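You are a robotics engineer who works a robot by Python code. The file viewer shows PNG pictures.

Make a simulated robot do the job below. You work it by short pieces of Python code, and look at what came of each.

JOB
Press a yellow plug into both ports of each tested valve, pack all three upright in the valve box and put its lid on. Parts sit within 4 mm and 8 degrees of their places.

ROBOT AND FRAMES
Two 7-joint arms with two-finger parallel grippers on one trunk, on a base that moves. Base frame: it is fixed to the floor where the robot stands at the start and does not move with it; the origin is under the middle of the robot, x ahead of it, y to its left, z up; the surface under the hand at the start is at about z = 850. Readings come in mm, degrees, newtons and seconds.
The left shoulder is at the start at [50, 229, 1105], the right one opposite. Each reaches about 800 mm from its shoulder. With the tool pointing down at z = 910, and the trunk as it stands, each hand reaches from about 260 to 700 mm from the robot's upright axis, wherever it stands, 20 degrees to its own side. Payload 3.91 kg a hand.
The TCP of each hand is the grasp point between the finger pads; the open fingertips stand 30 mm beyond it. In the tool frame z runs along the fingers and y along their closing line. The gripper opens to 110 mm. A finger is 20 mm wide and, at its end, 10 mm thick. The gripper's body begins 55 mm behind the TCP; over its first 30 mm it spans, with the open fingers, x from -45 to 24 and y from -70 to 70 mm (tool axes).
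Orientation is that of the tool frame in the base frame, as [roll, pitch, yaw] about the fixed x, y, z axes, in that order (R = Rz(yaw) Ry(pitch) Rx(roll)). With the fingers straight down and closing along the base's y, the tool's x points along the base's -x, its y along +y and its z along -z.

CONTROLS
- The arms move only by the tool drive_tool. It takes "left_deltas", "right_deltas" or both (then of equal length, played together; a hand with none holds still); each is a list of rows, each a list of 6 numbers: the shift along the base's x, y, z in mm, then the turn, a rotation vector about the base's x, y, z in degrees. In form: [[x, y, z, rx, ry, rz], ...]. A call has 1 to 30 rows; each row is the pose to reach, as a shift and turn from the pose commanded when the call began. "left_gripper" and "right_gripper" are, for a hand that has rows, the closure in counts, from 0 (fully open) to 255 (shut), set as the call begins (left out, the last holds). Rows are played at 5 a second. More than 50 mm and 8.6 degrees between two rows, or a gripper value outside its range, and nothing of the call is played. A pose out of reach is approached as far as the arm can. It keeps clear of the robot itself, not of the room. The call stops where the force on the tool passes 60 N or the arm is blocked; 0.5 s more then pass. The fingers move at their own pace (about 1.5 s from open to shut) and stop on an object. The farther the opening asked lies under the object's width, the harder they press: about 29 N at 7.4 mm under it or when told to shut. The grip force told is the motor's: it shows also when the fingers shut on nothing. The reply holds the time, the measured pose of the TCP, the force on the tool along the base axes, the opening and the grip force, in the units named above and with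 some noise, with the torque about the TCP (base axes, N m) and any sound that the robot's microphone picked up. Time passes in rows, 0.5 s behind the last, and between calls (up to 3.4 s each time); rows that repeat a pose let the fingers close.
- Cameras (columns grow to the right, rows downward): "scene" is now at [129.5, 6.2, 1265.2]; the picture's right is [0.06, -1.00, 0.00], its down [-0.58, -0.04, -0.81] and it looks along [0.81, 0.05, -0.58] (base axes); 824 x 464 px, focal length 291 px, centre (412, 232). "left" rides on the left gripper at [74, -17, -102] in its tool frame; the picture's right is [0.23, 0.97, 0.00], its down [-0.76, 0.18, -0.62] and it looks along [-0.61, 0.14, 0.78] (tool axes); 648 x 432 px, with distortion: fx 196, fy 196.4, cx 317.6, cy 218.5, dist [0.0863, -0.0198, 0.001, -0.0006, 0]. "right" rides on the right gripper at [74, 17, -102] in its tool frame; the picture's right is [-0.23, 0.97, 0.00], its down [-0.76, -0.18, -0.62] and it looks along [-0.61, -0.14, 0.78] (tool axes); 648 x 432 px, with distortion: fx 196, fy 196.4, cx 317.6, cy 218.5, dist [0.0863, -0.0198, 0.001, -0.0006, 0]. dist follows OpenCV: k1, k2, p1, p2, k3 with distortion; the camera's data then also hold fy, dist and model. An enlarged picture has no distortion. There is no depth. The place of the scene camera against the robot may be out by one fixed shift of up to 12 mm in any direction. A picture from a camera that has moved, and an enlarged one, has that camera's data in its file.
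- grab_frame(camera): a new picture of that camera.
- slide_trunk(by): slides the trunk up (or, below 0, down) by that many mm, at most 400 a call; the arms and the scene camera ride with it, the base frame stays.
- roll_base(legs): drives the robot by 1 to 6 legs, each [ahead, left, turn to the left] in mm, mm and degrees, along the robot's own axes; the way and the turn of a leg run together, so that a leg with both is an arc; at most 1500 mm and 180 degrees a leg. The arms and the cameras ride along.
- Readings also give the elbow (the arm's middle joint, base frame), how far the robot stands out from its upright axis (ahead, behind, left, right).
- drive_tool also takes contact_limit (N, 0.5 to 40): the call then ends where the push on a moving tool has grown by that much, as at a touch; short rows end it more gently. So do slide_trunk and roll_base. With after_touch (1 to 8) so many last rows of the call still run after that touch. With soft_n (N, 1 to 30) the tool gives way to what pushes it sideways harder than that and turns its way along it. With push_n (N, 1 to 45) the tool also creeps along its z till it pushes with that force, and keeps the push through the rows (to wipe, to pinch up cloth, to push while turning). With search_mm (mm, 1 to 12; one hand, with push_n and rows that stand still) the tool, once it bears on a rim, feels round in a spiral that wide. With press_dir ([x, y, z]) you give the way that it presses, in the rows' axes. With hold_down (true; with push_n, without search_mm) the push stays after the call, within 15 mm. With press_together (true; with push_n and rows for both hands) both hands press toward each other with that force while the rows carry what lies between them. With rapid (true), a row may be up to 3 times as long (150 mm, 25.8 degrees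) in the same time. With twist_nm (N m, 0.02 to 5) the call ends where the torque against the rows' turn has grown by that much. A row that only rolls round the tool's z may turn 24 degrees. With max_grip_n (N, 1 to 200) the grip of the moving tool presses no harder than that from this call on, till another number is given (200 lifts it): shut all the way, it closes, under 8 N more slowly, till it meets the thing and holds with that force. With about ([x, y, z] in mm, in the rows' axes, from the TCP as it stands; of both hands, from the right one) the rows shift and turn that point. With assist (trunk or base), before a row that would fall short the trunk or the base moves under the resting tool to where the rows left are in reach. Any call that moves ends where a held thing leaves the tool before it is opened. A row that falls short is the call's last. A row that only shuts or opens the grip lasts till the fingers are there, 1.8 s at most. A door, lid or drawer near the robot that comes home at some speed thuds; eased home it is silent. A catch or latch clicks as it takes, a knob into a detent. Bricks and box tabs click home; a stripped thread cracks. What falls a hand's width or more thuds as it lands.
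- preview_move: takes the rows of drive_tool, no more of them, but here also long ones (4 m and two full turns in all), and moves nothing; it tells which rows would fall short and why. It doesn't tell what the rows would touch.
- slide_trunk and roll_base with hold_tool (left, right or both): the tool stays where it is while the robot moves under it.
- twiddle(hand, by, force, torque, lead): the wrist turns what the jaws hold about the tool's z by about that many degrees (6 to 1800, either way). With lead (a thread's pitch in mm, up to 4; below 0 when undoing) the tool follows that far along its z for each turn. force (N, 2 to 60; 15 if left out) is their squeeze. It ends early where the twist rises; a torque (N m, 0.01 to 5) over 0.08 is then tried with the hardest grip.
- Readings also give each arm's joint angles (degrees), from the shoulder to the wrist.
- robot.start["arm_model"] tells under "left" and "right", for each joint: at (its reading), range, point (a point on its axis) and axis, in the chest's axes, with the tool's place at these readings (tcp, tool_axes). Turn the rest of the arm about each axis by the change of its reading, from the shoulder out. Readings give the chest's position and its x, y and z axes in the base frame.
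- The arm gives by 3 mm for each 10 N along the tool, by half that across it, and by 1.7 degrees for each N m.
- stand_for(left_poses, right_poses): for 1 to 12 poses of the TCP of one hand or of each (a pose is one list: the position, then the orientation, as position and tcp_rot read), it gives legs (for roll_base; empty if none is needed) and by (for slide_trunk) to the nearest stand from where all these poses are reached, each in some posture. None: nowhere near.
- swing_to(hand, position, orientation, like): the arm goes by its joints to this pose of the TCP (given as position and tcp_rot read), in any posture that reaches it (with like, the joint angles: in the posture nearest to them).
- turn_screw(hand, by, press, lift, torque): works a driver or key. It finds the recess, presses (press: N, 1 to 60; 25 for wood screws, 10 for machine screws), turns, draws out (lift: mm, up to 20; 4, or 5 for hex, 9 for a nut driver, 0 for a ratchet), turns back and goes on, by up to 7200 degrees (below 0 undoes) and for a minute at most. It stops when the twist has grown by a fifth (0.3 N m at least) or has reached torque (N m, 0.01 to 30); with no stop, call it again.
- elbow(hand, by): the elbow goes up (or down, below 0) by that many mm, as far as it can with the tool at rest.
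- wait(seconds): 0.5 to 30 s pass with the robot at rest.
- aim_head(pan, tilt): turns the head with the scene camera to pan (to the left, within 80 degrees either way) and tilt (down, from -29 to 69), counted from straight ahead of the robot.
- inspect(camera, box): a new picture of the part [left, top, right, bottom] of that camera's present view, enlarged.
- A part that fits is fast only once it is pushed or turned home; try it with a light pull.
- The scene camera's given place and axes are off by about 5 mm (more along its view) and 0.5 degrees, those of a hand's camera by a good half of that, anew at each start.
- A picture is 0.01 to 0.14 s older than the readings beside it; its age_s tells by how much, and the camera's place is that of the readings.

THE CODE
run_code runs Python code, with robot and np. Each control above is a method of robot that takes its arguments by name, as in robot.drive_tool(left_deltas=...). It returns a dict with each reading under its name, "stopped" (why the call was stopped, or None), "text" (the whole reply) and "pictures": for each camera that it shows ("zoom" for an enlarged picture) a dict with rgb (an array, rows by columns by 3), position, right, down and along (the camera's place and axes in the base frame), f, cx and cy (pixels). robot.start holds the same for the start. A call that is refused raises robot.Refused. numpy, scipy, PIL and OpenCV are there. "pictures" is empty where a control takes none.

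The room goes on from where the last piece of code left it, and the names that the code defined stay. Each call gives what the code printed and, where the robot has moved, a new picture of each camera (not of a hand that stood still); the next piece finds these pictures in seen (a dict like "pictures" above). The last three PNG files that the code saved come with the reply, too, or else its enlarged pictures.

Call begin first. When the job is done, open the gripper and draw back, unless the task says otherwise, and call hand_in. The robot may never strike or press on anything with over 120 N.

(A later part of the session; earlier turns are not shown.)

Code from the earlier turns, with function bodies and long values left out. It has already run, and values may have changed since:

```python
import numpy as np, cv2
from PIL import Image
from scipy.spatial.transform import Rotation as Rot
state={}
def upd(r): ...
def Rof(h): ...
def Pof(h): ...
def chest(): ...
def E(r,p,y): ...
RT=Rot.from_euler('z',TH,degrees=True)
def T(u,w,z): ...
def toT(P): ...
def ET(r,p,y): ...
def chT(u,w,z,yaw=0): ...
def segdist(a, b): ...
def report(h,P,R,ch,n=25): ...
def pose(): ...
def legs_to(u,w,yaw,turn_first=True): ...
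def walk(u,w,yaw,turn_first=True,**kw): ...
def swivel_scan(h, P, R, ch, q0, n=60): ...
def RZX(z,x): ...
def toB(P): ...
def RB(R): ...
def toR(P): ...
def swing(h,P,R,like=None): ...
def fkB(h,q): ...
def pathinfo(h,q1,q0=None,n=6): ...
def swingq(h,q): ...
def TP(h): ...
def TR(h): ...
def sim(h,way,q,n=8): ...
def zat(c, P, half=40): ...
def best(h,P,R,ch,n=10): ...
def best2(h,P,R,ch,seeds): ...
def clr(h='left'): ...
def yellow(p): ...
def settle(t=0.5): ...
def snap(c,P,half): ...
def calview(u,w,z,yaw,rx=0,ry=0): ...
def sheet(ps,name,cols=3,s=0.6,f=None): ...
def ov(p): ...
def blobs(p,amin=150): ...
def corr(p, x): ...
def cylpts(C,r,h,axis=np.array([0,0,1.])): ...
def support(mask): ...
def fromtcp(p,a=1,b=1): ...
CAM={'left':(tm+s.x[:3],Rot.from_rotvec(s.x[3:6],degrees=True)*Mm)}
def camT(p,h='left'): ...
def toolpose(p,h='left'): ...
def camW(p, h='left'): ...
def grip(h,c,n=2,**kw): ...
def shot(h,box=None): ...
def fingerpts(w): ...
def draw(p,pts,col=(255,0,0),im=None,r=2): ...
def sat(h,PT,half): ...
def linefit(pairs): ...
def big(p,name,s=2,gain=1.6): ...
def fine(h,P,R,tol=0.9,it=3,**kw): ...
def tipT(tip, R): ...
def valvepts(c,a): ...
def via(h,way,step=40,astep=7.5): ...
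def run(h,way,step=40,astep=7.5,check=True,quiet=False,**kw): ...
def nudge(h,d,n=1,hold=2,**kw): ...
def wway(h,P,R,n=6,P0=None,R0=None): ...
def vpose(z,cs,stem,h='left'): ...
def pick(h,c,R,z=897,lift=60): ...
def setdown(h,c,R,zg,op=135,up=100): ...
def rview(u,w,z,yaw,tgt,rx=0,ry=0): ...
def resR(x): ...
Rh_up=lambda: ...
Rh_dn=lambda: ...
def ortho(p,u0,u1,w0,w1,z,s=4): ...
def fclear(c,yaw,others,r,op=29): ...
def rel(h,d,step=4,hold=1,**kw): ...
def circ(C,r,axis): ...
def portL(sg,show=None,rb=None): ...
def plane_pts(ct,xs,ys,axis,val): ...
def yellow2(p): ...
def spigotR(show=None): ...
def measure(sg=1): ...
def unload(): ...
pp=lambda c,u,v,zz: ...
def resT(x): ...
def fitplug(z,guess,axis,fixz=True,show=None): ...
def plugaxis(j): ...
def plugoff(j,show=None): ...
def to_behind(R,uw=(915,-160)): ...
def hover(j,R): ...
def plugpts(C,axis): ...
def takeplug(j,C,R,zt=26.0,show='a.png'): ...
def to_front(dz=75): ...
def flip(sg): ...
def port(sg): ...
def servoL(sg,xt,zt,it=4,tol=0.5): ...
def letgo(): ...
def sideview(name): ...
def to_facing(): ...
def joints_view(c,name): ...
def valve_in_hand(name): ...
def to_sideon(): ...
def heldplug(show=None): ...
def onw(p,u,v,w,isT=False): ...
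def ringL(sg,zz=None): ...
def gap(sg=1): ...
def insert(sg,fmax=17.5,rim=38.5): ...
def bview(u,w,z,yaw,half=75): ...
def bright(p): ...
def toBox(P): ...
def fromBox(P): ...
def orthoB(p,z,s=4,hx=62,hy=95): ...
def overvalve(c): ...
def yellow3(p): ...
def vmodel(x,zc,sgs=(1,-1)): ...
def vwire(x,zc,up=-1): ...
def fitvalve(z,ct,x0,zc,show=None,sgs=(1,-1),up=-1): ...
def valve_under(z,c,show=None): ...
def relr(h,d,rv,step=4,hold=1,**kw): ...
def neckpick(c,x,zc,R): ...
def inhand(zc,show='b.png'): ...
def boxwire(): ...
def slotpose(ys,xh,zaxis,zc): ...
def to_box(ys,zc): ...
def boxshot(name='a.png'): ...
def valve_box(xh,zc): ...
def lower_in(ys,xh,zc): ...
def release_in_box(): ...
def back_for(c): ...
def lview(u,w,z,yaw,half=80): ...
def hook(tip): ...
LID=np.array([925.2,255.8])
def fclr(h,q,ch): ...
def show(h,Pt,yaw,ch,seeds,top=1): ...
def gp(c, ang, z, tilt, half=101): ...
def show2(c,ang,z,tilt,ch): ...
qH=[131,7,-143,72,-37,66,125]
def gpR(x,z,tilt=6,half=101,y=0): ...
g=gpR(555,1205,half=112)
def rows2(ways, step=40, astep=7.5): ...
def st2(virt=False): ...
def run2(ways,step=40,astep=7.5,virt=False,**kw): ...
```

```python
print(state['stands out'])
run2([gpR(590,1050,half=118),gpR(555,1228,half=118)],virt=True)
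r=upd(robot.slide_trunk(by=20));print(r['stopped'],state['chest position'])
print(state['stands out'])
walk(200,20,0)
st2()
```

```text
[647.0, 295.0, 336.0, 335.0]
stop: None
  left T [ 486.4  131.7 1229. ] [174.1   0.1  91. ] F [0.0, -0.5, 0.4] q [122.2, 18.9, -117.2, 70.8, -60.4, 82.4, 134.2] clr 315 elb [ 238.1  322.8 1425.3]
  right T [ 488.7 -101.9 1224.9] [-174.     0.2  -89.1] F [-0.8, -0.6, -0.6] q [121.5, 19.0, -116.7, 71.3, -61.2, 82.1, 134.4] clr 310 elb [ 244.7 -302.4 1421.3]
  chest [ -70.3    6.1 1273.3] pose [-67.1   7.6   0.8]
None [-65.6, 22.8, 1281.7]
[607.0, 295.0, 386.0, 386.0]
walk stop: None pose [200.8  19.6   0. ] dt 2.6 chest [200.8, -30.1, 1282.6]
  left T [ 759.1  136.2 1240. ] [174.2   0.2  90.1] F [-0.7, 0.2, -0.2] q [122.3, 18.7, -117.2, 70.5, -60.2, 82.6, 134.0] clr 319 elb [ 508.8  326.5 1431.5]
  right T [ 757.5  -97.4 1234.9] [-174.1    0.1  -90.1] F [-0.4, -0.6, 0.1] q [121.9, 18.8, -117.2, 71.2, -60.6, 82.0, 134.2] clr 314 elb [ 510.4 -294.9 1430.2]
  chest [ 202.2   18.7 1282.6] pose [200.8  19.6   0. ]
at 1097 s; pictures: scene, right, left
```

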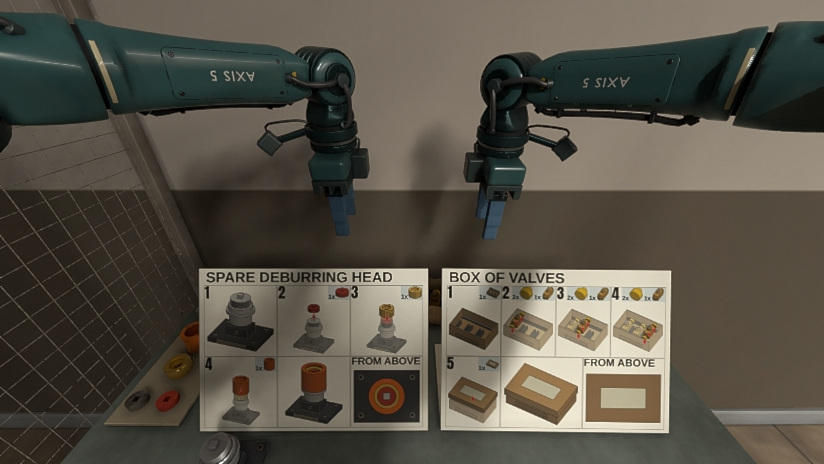

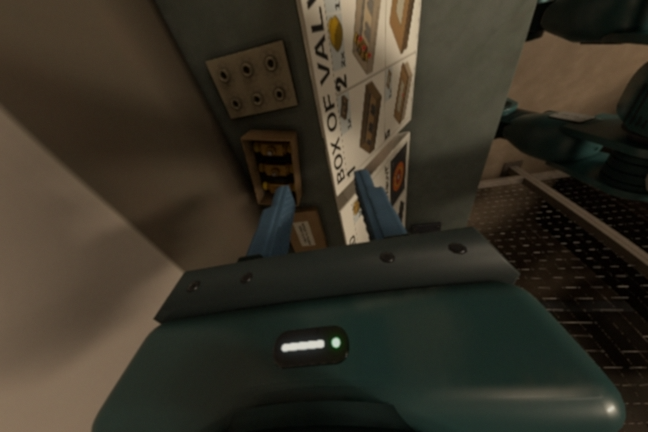

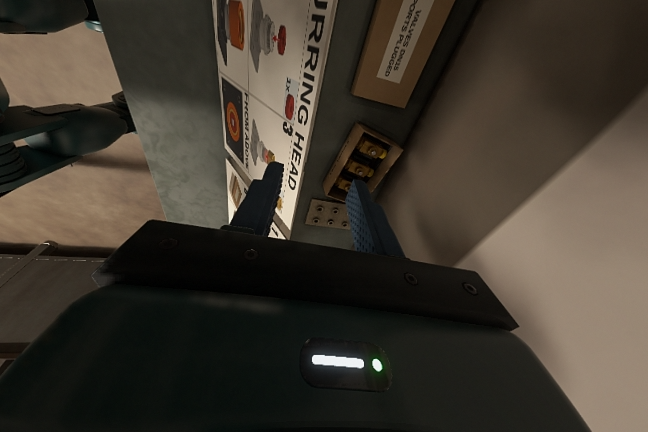

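```python
for h in('left','right'): upd(robot.elbow(hand=h,by=45))
print(state['stands out'])
walk(300,10,0);walk(326,10,0)
st2()
walk(326,130,0);walk(328,245,0)
st2();print(state['stands out'])
```

```text
[607.0, 295.0, 355.0, 354.0]
walk stop: None pose [300.4   6.1   0.2] dt 1.5 chest [293.6, -61.4, 1280.9]
walk stop: None pose [325.6  12.7   0.4] dt 1.4 chest [317.5, -63.5, 1280.5]
  left T [ 880.8  130.6 1241. ] [174.1   0.1  90.2] F [0.3, 0.4, -0.3] q [131.3, 12.4, -135.3, 70.4, -43.3, 74.0, 127.0] clr 331 elb [ 614.6  296.1 1471.4]
  right T [ 880.1 -101.8 1235.5] [-174.1    0.2  -89.9] F [-0.3, 1.0, -0.7] q [131.2, 12.3, -135.6, 71.1, -43.4, 73.1, 127.1] clr 327 elb [ 613.5 -269.5 1469.3]
  chest [ 323.5   14.1 1280.5] pose [325.6  12.7   0.4]
walk stop: None pose [325.3 132.1   0.2] dt 1.8 chest [347.3, 48.1, 1281.1]
walk stop: None pose [330.8 241.6   0.2] dt 1.5 chest [376.2, 159.7, 1280.5]
  left T [ 883.6  363.6 1240.2] [174.1   0.2  90.2] F [0.8, -0.2, 0.1] q [131.3, 12.4, -135.3, 70.4, -43.3, 74.0, 127.0] clr 332 elb [ 614.6  525.8 1470.5]
  right T [ 884.7  130.  1235.5] [-174.     0.   -89.8] F [-0.1, 0.3, -0.7] q [131.2, 12.3, -135.6, 71.1, -43.4, 73.1, 127.1] clr 328 elb [ 616.1  -36.7 1469.7]
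  chest [ 327.2  244.8 1280.5] pose [330.8 241.6   0.2]
[607.0, 295.0, 357.0, 352.0]
at 1105 s; pictures: scene, right, left
```

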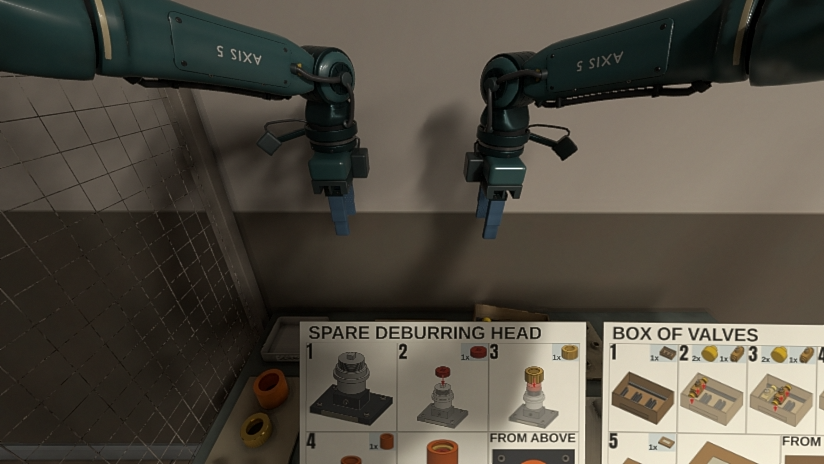

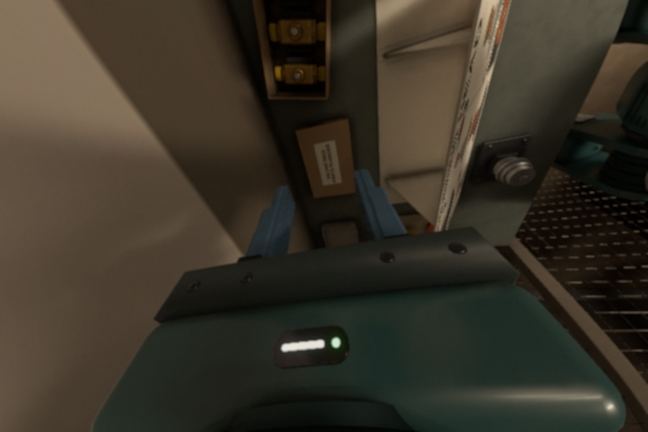

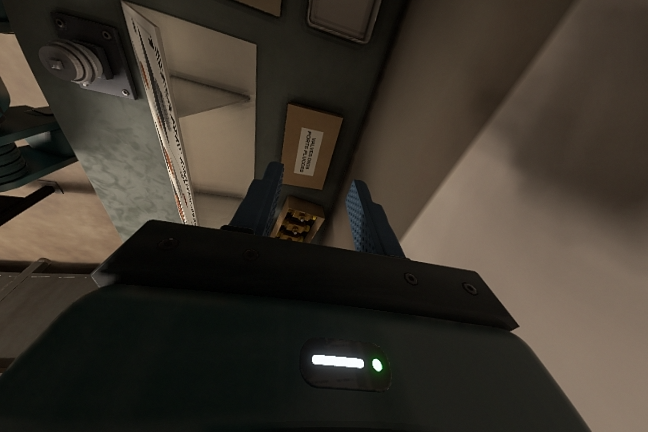

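```python
LG=np.array([923.0,255.8])
grip('left',163,n=3);grip('right',163,n=3)
run2([gp((905,LG[1]),0,1150,6,113),gp(LG,0,1050,6,113)])
print(state['stands out'])
run2([gp(LG,0,960,6,113)])
print(state['stands out'])
```

```text
stop: None
  left T [ 925.   366.8 1050.5] [174.2   0.2  90.2] F [-0.5, 0.3, 0.2] q [103.8, 14.1, -126.6, 63.6, -65.4, 63.4, 131.3] clr 180 elb [ 675.1  533.7 1343.5]
  right T [ 921.9  142.  1049.8] [-174.1    0.1  -89.8] F [0.4, 0.5, 0.3] q [104.4, 11.2, -127.8, 63.4, -63.8, 62.6, 132.7] clr 179 elb [ 679.3  -31.1 1345.8]
  chest [ 328.4  242.8 1282.5] pose [330.9 241.6   0.2]
[647.0, 295.0, 364.0, 349.0]
stop: None
  left T [920.9 372.4 959.2] [173.7  -0.2  89.8] F [-0.7, 0.0, 0.3] q [92.4, 13.5, -125.5, 59.7, -73.4, 57.1, 132.3] clr 108 elb [ 682.5  530.6 1283.7]
  right T [924.8 145.9 958.7] [-174.     0.2  -90.1] F [-0.5, -0.4, -0.6] q [92.4, 8.1, -127.8, 55.3, -68.9, 56.9, 132.5] clr 111 elb [ 688.   -14.  1283.4]
  chest [ 327.1  243.4 1282.7] pose [330.8 241.5   0.2]
[647.0, 295.0, 360.0, 332.0]
at 1110 s; pictures: scene, right, left
```

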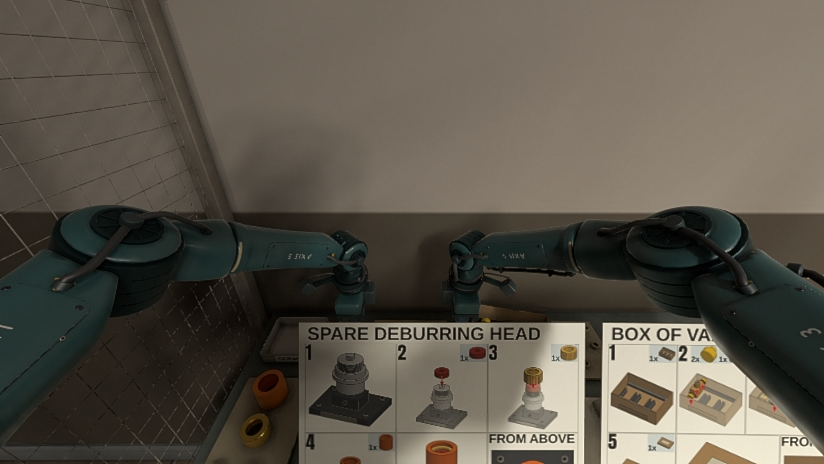

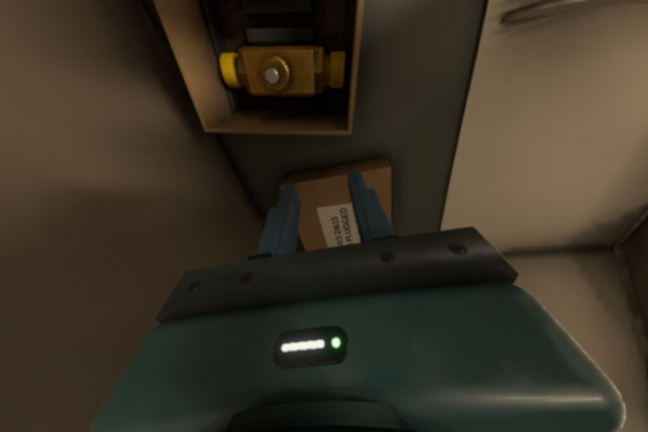

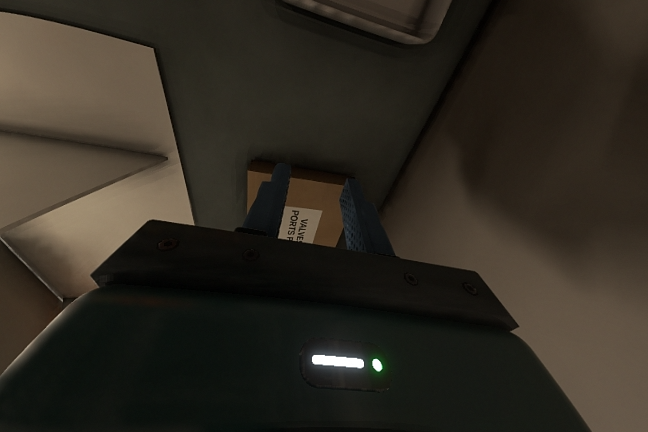

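```python
def avg2(n=3):
    P={h:[] for h in('left','right')}
    for i in range(n):
        settle()
        for h in P:P[h].append(Pof(h))
    for h in P: state[h+'_position']=np.mean(P[h],0).tolist()
avg2();st2()
run2([gp(LG,0,918,6,111)],step=15)
avg2();st2()
def lidwire(c,ang,ztop,L=181.7,Wd=117.4,H=26.5):
    Rl=E(0,0,ang);cs=[np.r_[c[0],c[1],0]+Rl.apply([a*Wd/2,b*L/2,0]) for a,b in((1,1),(1,-1),(-1,-1),(-1,1))]
    return cs
zl=shot('left',[200,110,440,270]);zr=shot('right',[200,110,440,270])
Image.fromarray(np.vstack([bright(zl),bright(zr)])).save('a.png');print(zl['rgb'].shape)
```

```text
left T [920.6 372.8 959.7] [173.7  -0.2  89.9] F [-0.2, 0.2, -0.5] q [92.5, 13.5, -125.5, 59.9, -73.4, 57.1, 132.3] clr 108 elb [ 684.   530.  1283.1]
  right T [925.6 144.7 959.6] [-173.9    0.2  -90.1] F [-0.6, 0.2, 0.2] q [92.4, 8.2, -127.8, 55.4, -69.0, 56.9, 132.6] clr 111 elb [ 688.   -14.  1283.4]
  chest [ 327.   243.6 1282.6] pose [330.8 241.6   0.2]
stop: None
  left T [925.4 365.4 918.2] [174.2  -0.1  89.8] F [0.0, 0.1, 0.3] q [86.6, 10.0, -125.2, 52.1, -73.2, 55.7, 129.5] clr 81 elb [ 683.5  511.4 1248.6]
  right T [920.9 145.1 918.6] [-174.    -0.4  -90.3] F [0.5, 0.2, 0.8] q [86.0, 7.9, -124.0, 52.0, -75.3, 56.6, 133.1] clr 78 elb [ 688.6  -12.  1247.3]
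  chest [ 328.1  243.  1281.5] pose [330.8 241.6   0.2]
  left T [924.3 366.3 919.6] [174.1  -0.1  89.8] F [0.0, 0.2, -0.4] q [86.6, 10.1, -125.2, 52.2, -73.3, 55.7, 129.6] clr 81 elb [ 685.2  511.1 1251.7]
  right T [920.1 144.5 920.2] [-174.    -0.3  -90.3] F [-0.3, -0.3, -1.2] q [86.1, 7.9, -124.0, 52.0, -75.3, 56.5, 133.1] clr 79 elb [ 688.2  -13.7 1251.2]
  chest [ 327.8  243.  1281.7] pose [330.8 241.6   0.2]
(436, 648, 3)
at 1115 s; pictures: scene, right, left, a.png
```

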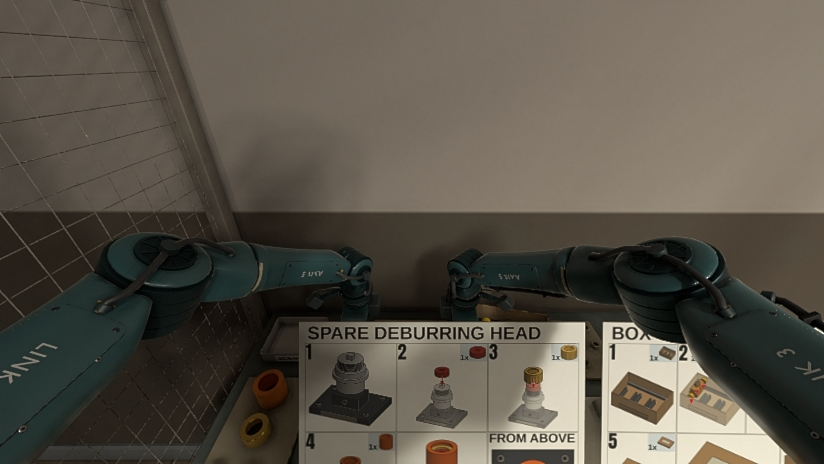

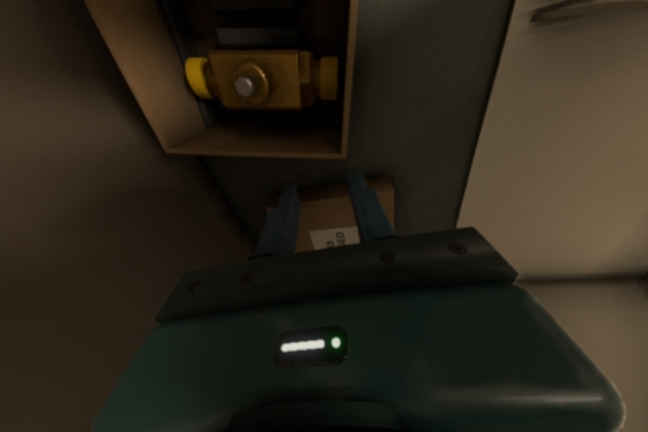

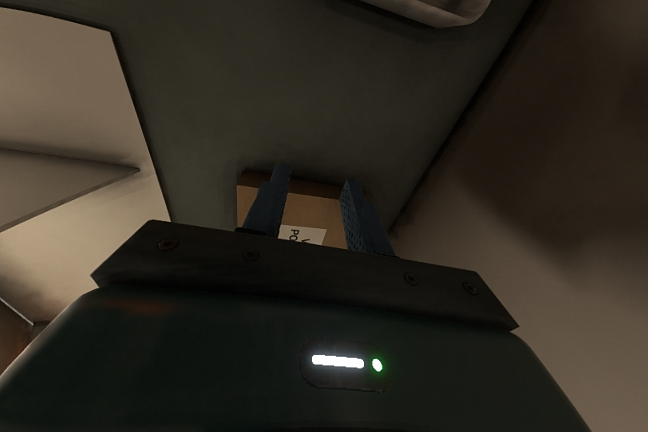

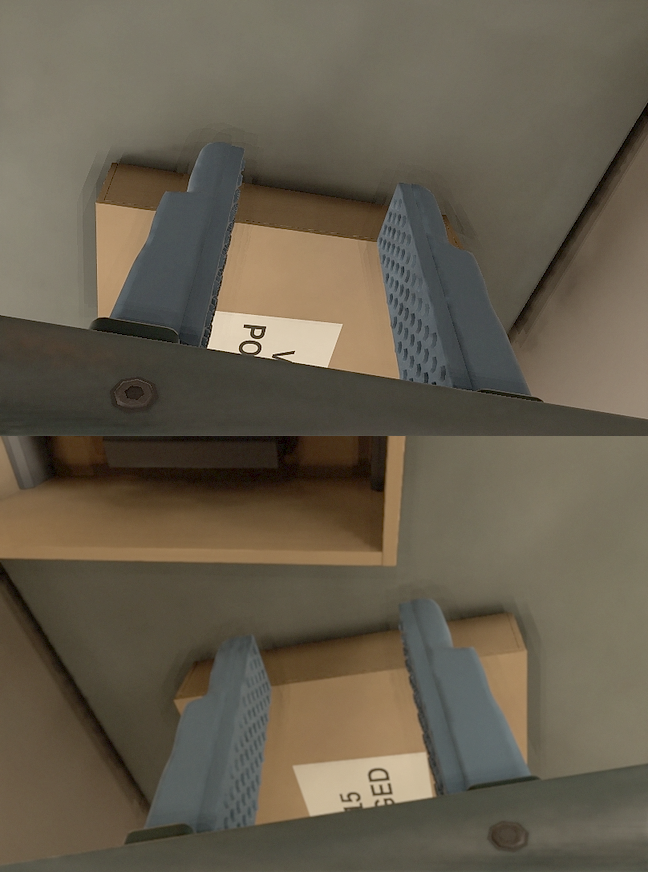

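```python
print(CAM)
def lidpts(c,ang,ztop,L=181.7,Wd=117.4,H=26.5):
    Rl=E(0,0,ang);pts=[]
    for z in(ztop,ztop-H):
        for b in(-1,1): pts+=[np.r_[c[0],c[1],z]+Rl.apply([a*Wd/2,b*L/2,0]) for a in np.linspace(-1,1,7)]
    for a in(-1,1): pts+=[np.r_[c[0],c[1],ztop]+Rl.apply([a*Wd/2,b*L/2,0]) for b in np.linspace(-1,1,9)]
    return np.array(pts)
ims=[draw(camW(z,h),np.vstack([lidpts(LID,0,878),boxwire()[30:]]),im=bright(z),r=1) for z,h in((zl,'left'),(zr,'right'))]
Image.fromarray(cv2.resize(np.vstack(ims),None,fx=1.5,fy=1.5,interpolation=cv2.INTER_CUBIC)).save('a.png')
```

```text
{'left': (array([  69.6,  -15.7, -102.5]), Rotation.from_matrix(array([[ 0.2, -0.8, -0.6],
                            [ 1. ,  0.2,  0.1],
                            [-0. , -0.6,  0.8]]))), 'right': (array([  79.3,   14.7, -106.9]), Rotation.from_matrix(array([[-0.2, -0.8, -0.6],
                            [ 1. , -0.2, -0.1],
                            [ 0. , -0.6,  0.8]])))}
at 1115 s; pictures: a.png
```

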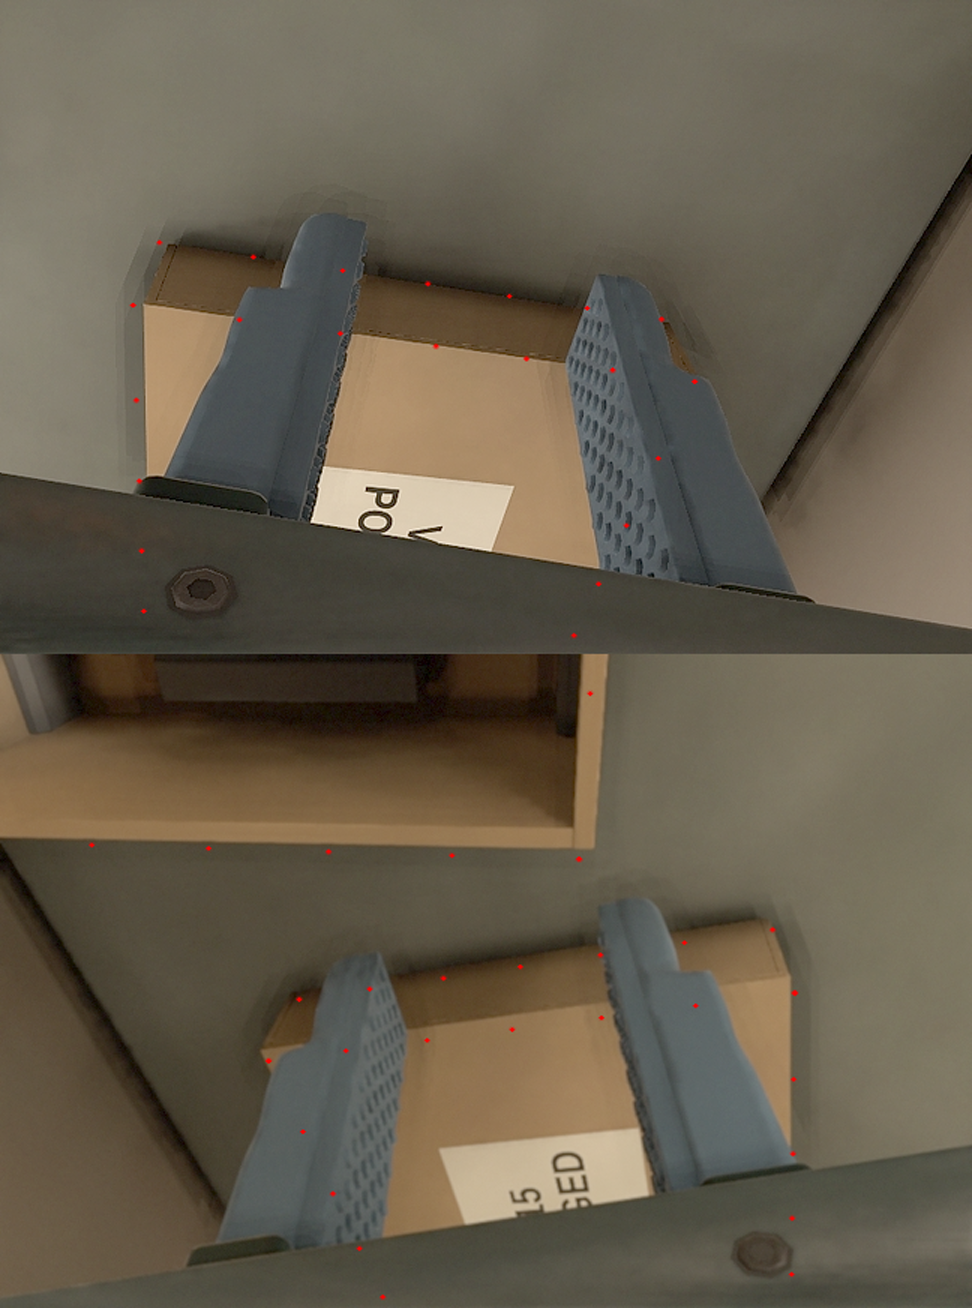

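```python
grip('left',175,n=3);grip('right',175,n=3)
avg2()
run2([gp((924,255),0,895,6,109)],step=5,contact_limit=4)
avg2();st2()
zl=shot('left',[200,110,440,270]);zr=shot('right',[200,110,440,270])
Image.fromarray(np.vstack([bright(zl),bright(zr)])).save('a.png')
```

```text
stop: None
  left T [923.4 361.4 893.6] [174.1  -0.1  89.8] F [1.2, 0.0, 0.8] q [82.9, 8.0, -125.2, 47.8, -73.5, 54.4, 128.3] clr 61 elb [ 683.1  499.5 1232.1]
  right T [925.1 145.2 894.5] [-174.     0.2  -89.7] F [1.0, 0.5, 0.4] q [81.7, 5.8, -123.3, 45.5, -74.9, 55.4, 129.2] clr 59 elb [ 687.     0.3 1224.8]
  chest [ 327.8  243.  1281.7] pose [330.8 241.6   0.2]
  left T [923.4 361.4 893.6] [174.1  -0.1  89.8] F [0.2, -0.4, -0.3] q [82.9, 8.0, -125.2, 47.8, -73.5, 54.4, 128.4] clr 61 elb [ 684.   499.5 1233.8]
  right T [925.1 145.1 894.6] [-174.     0.1  -89.7] F [0.8, -0.6, -0.9] q [81.8, 5.8, -123.3, 45.5, -74.9, 55.4, 129.2] clr 60 elb [ 687.     0.3 1224.8]
  chest [ 327.8  243.  1281.7] pose [330.8 241.6   0.2]
at 1122 s; pictures: scene, right, left, a.png
```

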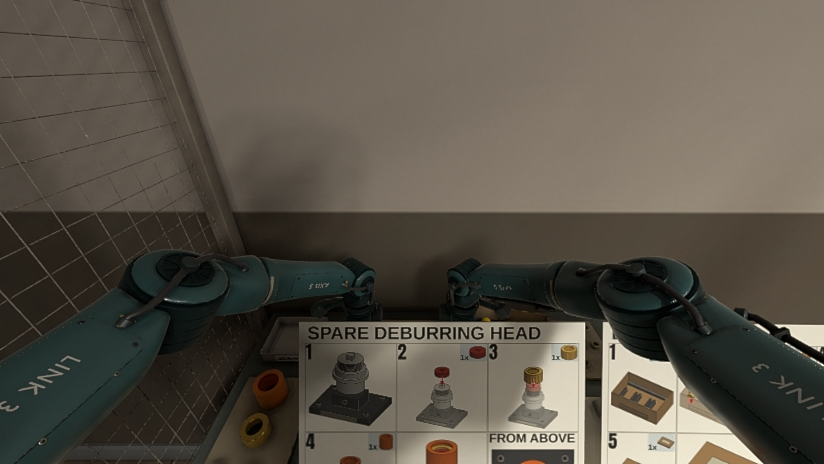

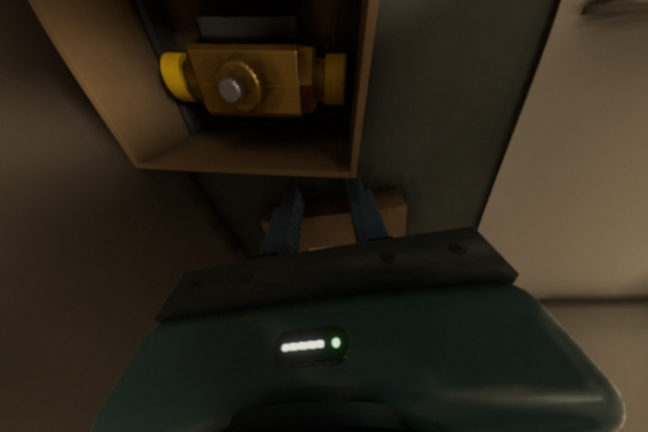

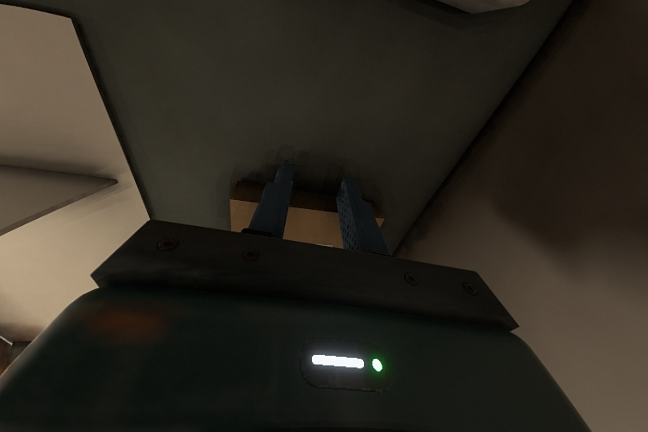

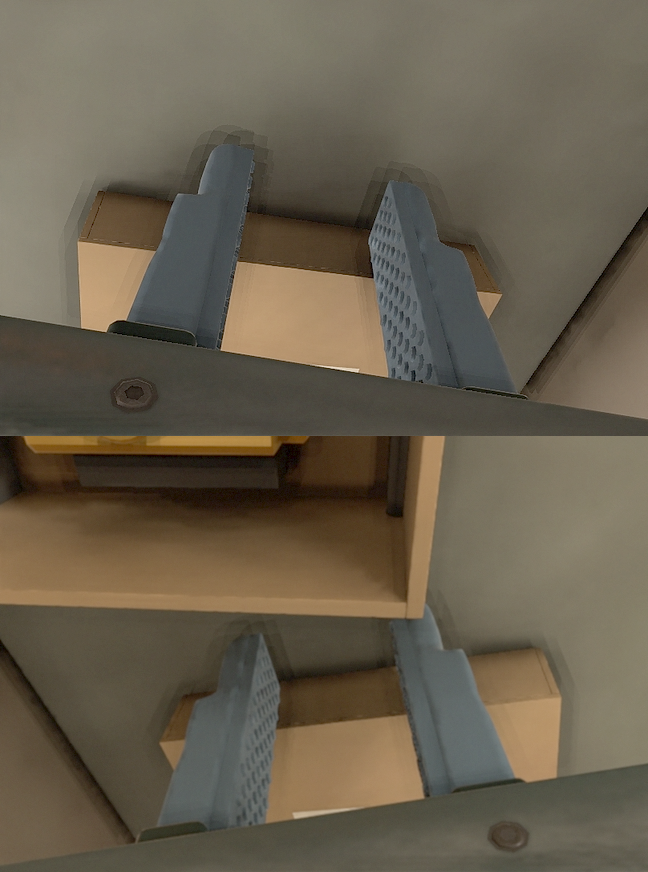

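```python
def V(u,w,z): return RT.apply([u,w,z])
def rowsV(d,n=1,rot=(0,0,0),hold=0):
    d=V(*d);rv=V(*rot);r=[[float(v) for v in np.r_[d*i/n,rv*i/n]] for i in range(1,n+1)];return r+[r[-1]]*hold
r=upd(robot.drive_tool(left_deltas=rowsV((1.5,-3,0),3,hold=1),right_deltas=rowsV((0,7,0),3,hold=1),contact_limit=4));print(r['stopped']);avg2(2);st2()
def ab():
    m=(Pof('left')-Pof('right'))/2+V(2,0,-25);return [float(v) for v in m]
r=upd(robot.drive_tool(left_deltas=[[0]*6]*8,right_deltas=[[0]*6]*8,press_together=True,push_n=7,about=ab()))
print(r['text'][-900:]);st2()
settle(1);st2()
```

```text
None
  left T [924.5 357.8 894.1] [174.1  -0.1  89.8] F [0.1, 0.5, 0.1] q [82.7, 7.4, -125.1, 47.0, -73.4, 54.6, 128.3] clr 61 elb [ 684.4  497.4 1230.9]
  right T [924.2 151.3 893.8] [-174.     0.2  -89.7] F [-0.3, -0.2, 0.1] q [81.7, 4.9, -123.2, 45.1, -74.9, 55.7, 129.7] clr 60 elb [ 686.4    4.7 1226.8]
  chest [ 327.8  243.  1281.7] pose [330.8 241.6   0.2]

left_width: 34.6
left_grasp_force: 0.2
left_joint angles: [82.7, 6.9, -125.3, 46.8, -73.8, 54.6, 129.1]
left_elbow: [780.2, 315.2, 1230.2]
right_position: [935.7, -70.7, 894.3]
right_tcp_rot: [-174.0, -0.5, -103.7]
right_wrist_force: [-2.0, -7.5, 0.5]
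right_mean force: [-1.2, -5.57, 0.65]
right_wrist_torque: [-0.17, 0.04, 0.06]
right_width: 34.5
right_grasp_force: 0.1
right_joint angles: [81.5, 4.0, -123.3, 43.9, -75.0, 56.3, 129.7]
right_elbow: [666.3, -153.3, 1222.8]
left joints allow a turn about the tool's z of: [300.0, -50.0]
right joints allow a turn about the tool's z of: [40.0, -300.0]
trunk travel left (down, up): [-501.0, 2.0]
robot x, y, heading: [378.9, 155.7, -13.6]
stands out: [648.0, 295.0, 325.0, 309.0]
chest position: [376.2, 157.8, 1281.7]
chest axes: [[0.9716, -0.2365, 0.0001], [0.2365, 0.9716, 0.0], [-0.0001, 0.0001, 1.0]]
head pan, tilt: [-0.1, 30.0]
stops so far: 2
  left T [925.9 355.2 893.7] [174.   -0.5  90.2] F [1.5, 6.9, 0.5] q [82.7, 6.9, -125.3, 46.8, -73.8, 54.6, 129.1] clr 61 elb [ 682.5  492.2 1230.2]
  right T [925.6 154.5 894.3] [-174.    -0.5  -89.9] F [-2.0, -7.5, 0.5] q [81.5, 4.0, -123.3, 43.9, -75.0, 56.3, 129.7] clr 60 elb [ 683.6   10.1 1222.8]
  chest [ 327.7  243.  1281.7] pose [330.8 241.6   0.2]
  left T [925.9 355.1 893.7] [174.   -0.5  90.2] F [1.9, 7.4, 1.2] q [82.7, 6.9, -125.3, 46.8, -73.8, 54.6, 129.1] clr 61 elb [ 682.5  492.2 1230.2]
  right T [925.6 154.5 894.3] [-174.    -0.5  -89.9] F [-1.8, -6.9, 0.3] q [81.5, 4.0, -123.3, 43.9, -75.0, 56.3, 129.7] clr 60 elb [ 683.6   10.1 1222.8]
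  chest [ 327.7  243.  1281.7] pose [330.8 241.6   0.2]
at 1127 s; pictures: scene, right, left
```

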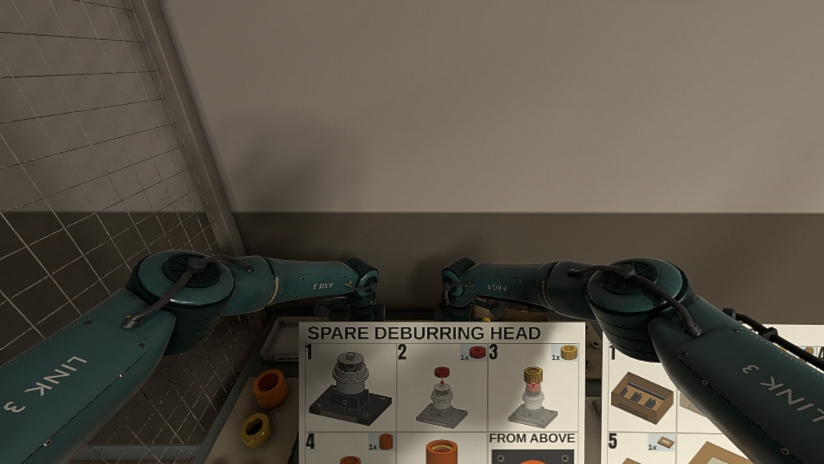

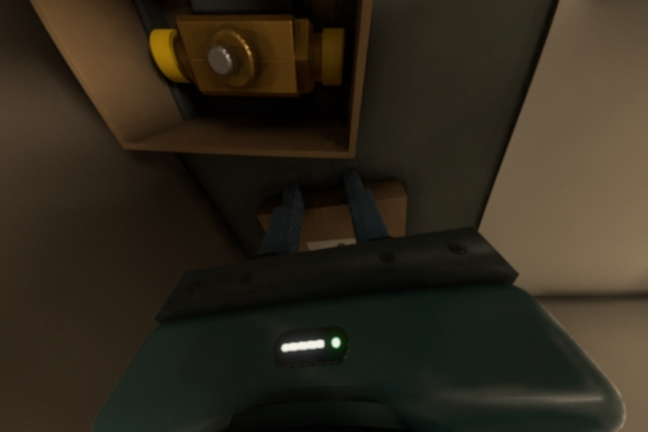

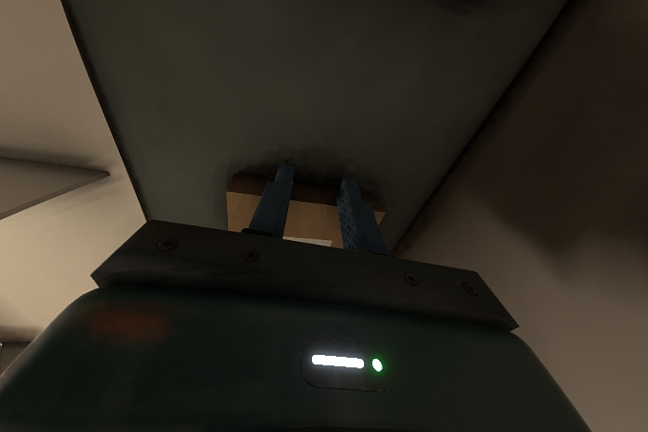

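```python
BX=[200,100,440,260]
def two(name='a.png',box=BX):
    zl=shot('left',box);zr=shot('right',box)
    Image.fromarray(cv2.resize(np.vstack([bright(zl),bright(zr)]),None,fx=1.3,fy=1.3,interpolation=cv2.INTER_CUBIC)).save(name);return zl,zr
ref0=two('a.png')
def carry(d,n=1,rot=(0,0,0),hold=1,push=7,**kw):
    rows=rowsV(d,n,rot,hold)
    r=upd(robot.drive_tool(left_deltas=rows,right_deltas=rows,press_together=True,push_n=push,about=ab(),**kw));print('stop:',r['stopped'],'t',state['t']);st2();return r
carry((0,0,15),5)
ref1=two('b.png');st2()
```

```text
stop: None t 1129.9
  left T [924.2 356.2 909.9] [174.   -0.4  90.2] F [1.3, 7.2, 0.5] q [84.8, 7.9, -125.2, 49.5, -73.8, 55.4, 130.2] clr 72 elb [ 682.7  499.7 1242.7]
  right T [926.1 155.  907.4] [-174.    -0.4  -89.9] F [-2.2, -7.1, 1.0] q [83.6, 5.2, -123.2, 46.9, -75.1, 57.0, 131.0] clr 70 elb [ 686.8    5.3 1236.7]
  chest [ 327.9  243.  1281.7] pose [330.8 241.6   0.2]
  left T [924.  356.2 909.9] [174.   -0.4  90.2] F [1.7, 6.7, -0.3] q [84.8, 8.0, -125.2, 49.5, -73.8, 55.3, 130.2] clr 72 elb [ 682.7  499.7 1242.7]
  right T [926.  154.9 907.4] [-174.    -0.4  -89.9] F [-0.6, -6.3, 0.0] q [83.6, 5.2, -123.2, 46.9, -75.1, 57.0, 131.0] clr 70 elb [ 686.8    5.3 1236.7]
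  chest [ 327.8  243.  1281.7] pose [330.8 241.6   0.2]
at 1131 s; pictures: scene, right, left, a.png, b.png
```

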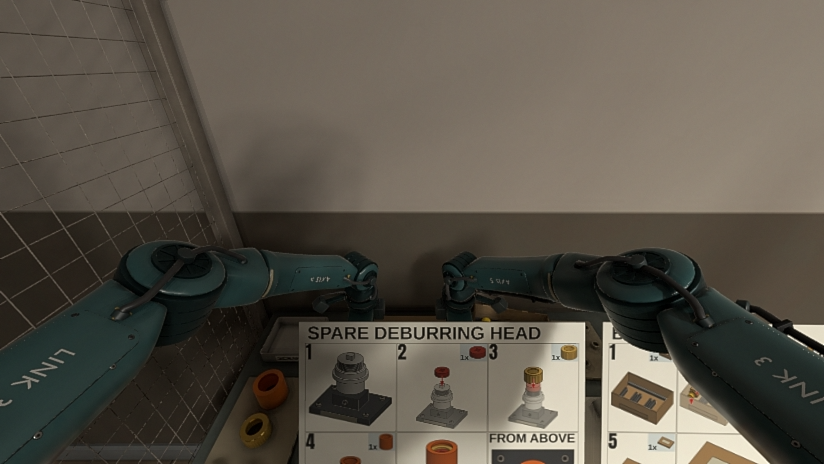

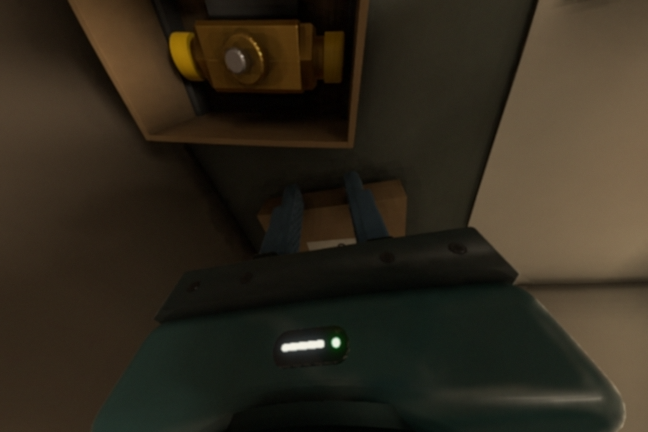

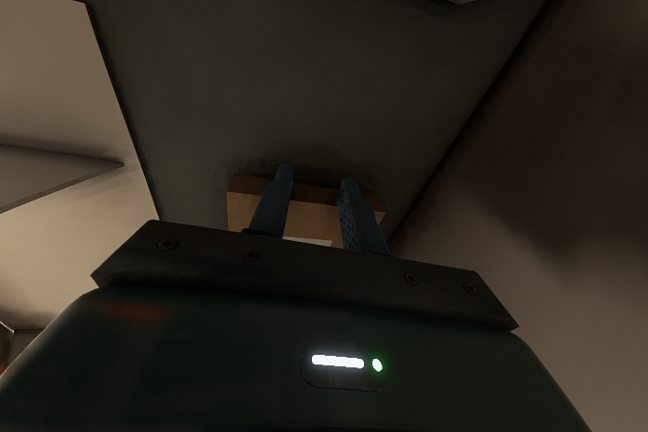

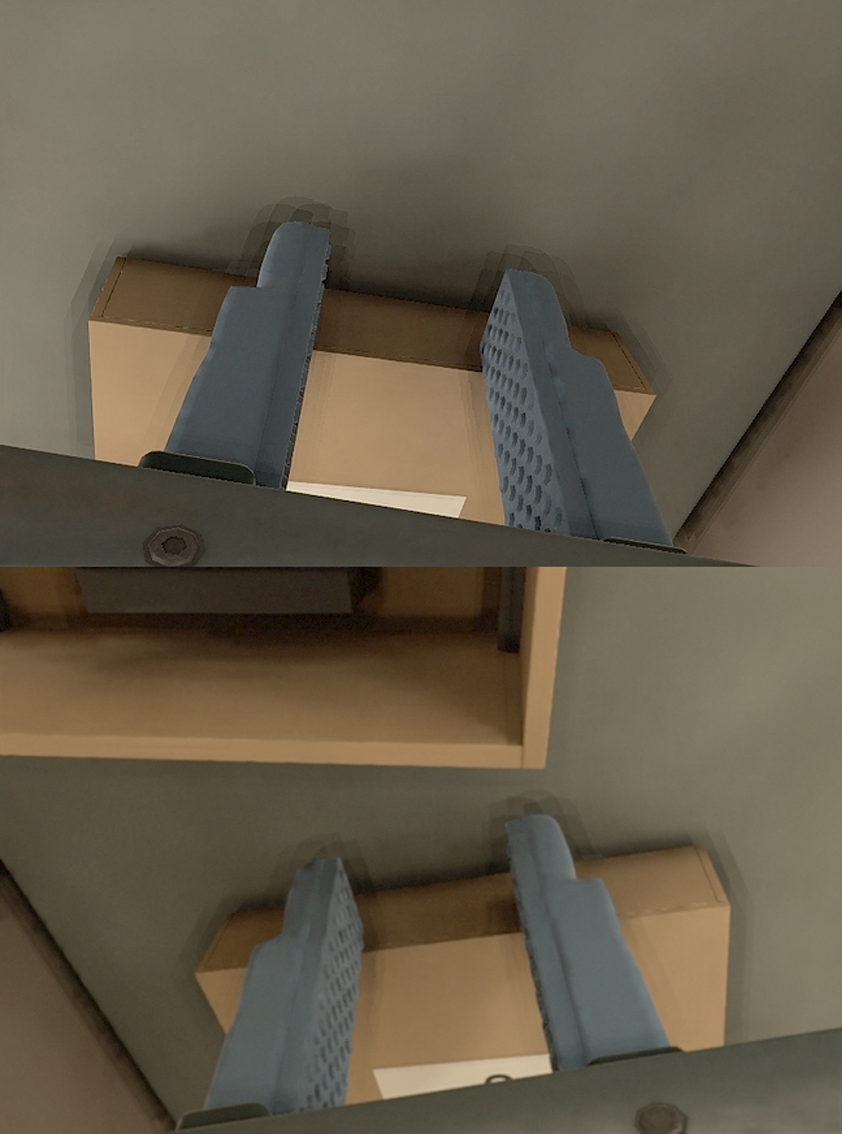

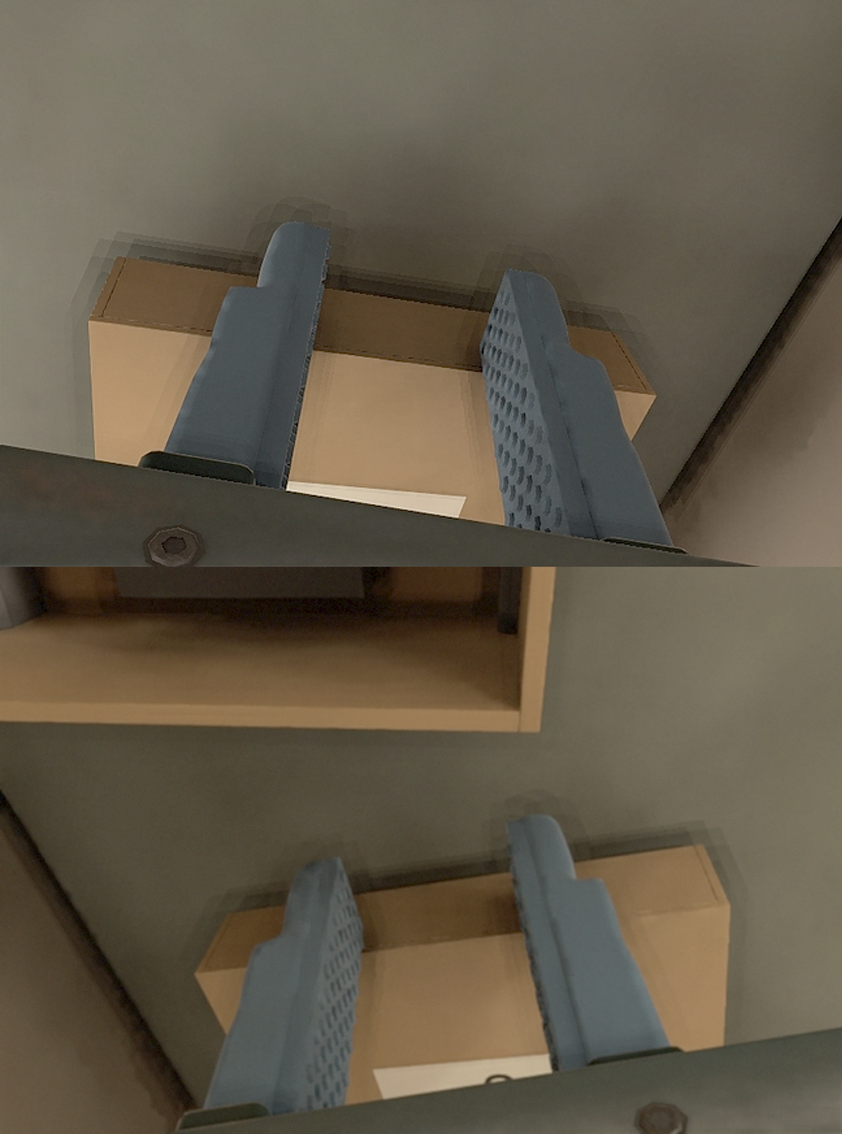

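```python
carry((0,0,75),12,push=9)
settle()
walk(329,120,0.2);settle();st2()
ref2=two('a.png')
```

```text
stop: None t 1134.0
  left T [925.1 355.6 983.1] [174.   -0.6  90.3] F [1.8, 8.7, 0.8] q [94.2, 11.7, -123.7, 58.7, -72.8, 60.8, 133.3] clr 126 elb [ 687.2  519.2 1294.1]
  right T [925.4 154.1 983. ] [-173.9   -0.6  -89.8] F [-2.8, -8.2, 0.4] q [92.8, 8.9, -121.5, 56.0, -74.0, 62.4, 134.0] clr 125 elb [ 688.3  -19.4 1284.9]
  chest [ 327.8  242.9 1281.7] pose [330.8 241.6   0.2]
walk stop: None pose [325.  124.6   0.4] dt 4.6 chest [346.5, 40.5, 1281.0]
  left T [923.8 236.4 983.2] [174.   -0.5  90.3] F [2.7, 8.6, 0.1] q [94.2, 11.7, -123.6, 58.7, -72.8, 60.8, 133.2] clr 124 elb [ 683.2  400.6 1292. ]
  right T [924.6  33.4 983.5] [-174.    -0.6  -89.9] F [-3.1, -8.2, -0.2] q [92.9, 9.0, -121.5, 56.2, -74.0, 62.4, 134.1] clr 124 elb [ 686.6 -134.8 1285.4]
  chest [ 326.7  123.7 1280.3] pose [324.9 125.1   0.4]
at 1141 s; pictures: scene, right, left, a.png
```

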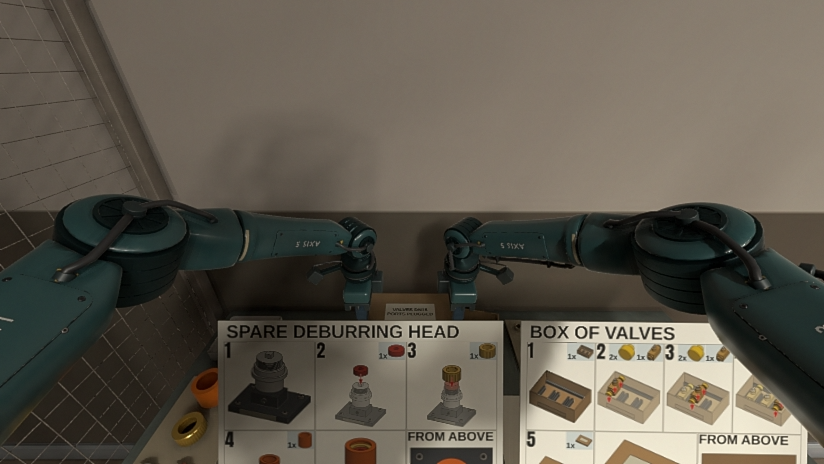

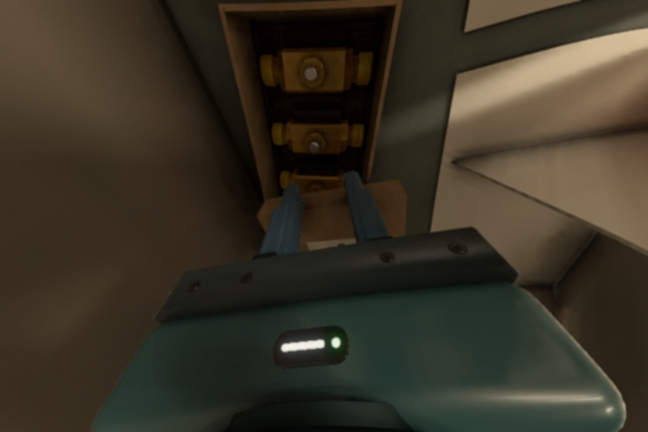

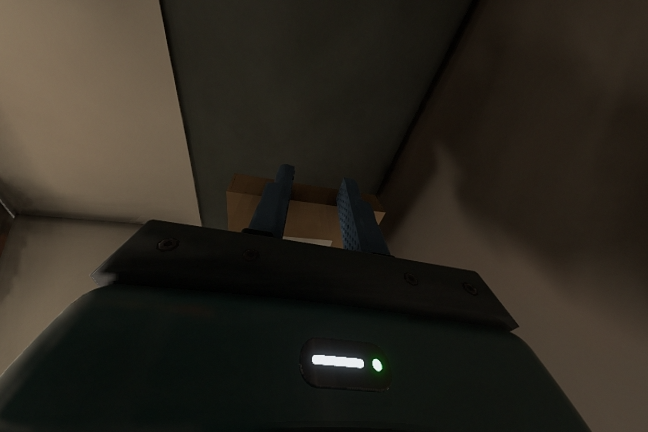

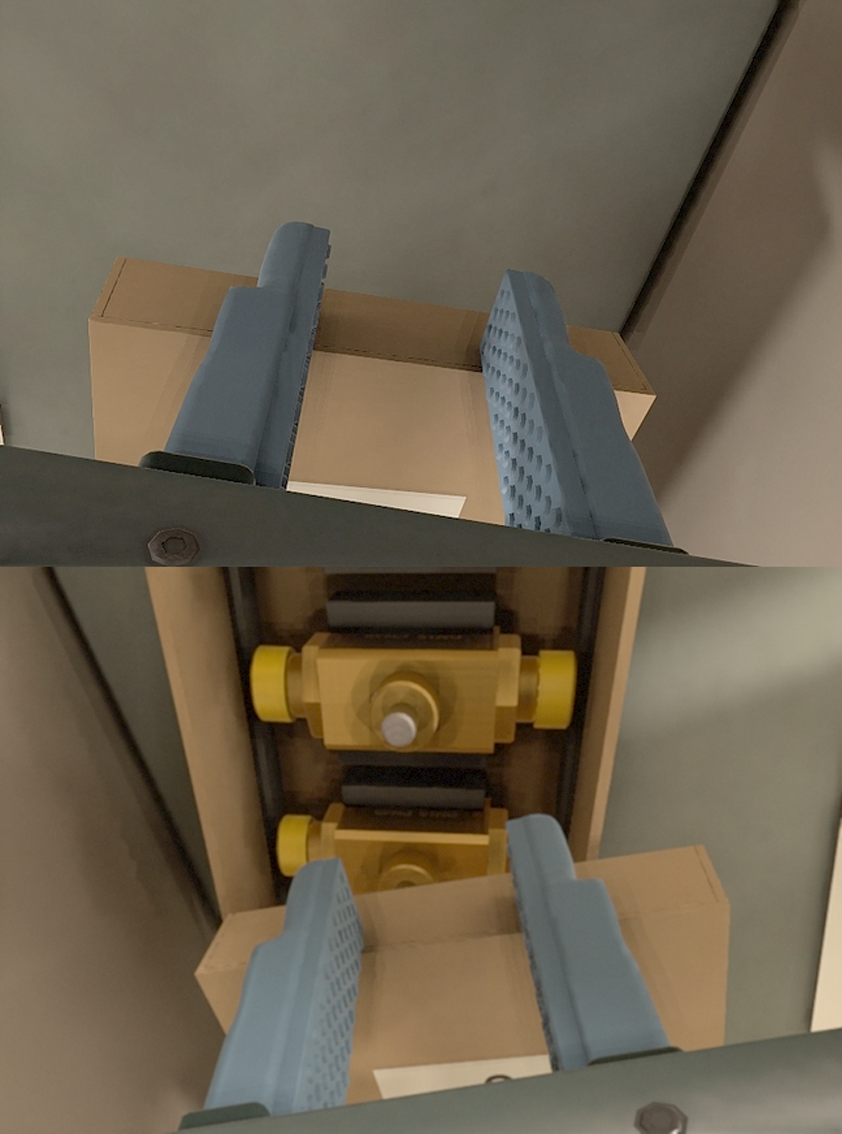

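```python
walk(329,0,0.4);settle();avg2(2);st2()
def mid2(): return (TP('left')+TP('right'))/2
print(mid2())
```

```text
walk stop: None pose [329.   -5.5   0. ] dt 5.1 chest [318.8, -83.4, 1280.3]
  left T [927.5 107.1 984.6] [174.   -0.5  90.2] F [2.1, 8.7, 0.1] q [94.2, 11.7, -123.6, 58.7, -72.8, 60.8, 133.3] clr 126 elb [ 685.7  269.3 1293. ]
  right T [928.1 -95.7 983.9] [-174.    -0.6  -89.9] F [-3.3, -9.2, -0.5] q [92.9, 9.0, -121.5, 56.2, -74.0, 62.4, 134.1] clr 125 elb [ 687.7 -267.  1284.9]
  chest [ 329.2   -5.4 1280.3] pose [329.   -5.6   0. ]
[927.8   5.7 984.2]
at 1148 s; pictures: scene, right, left
```

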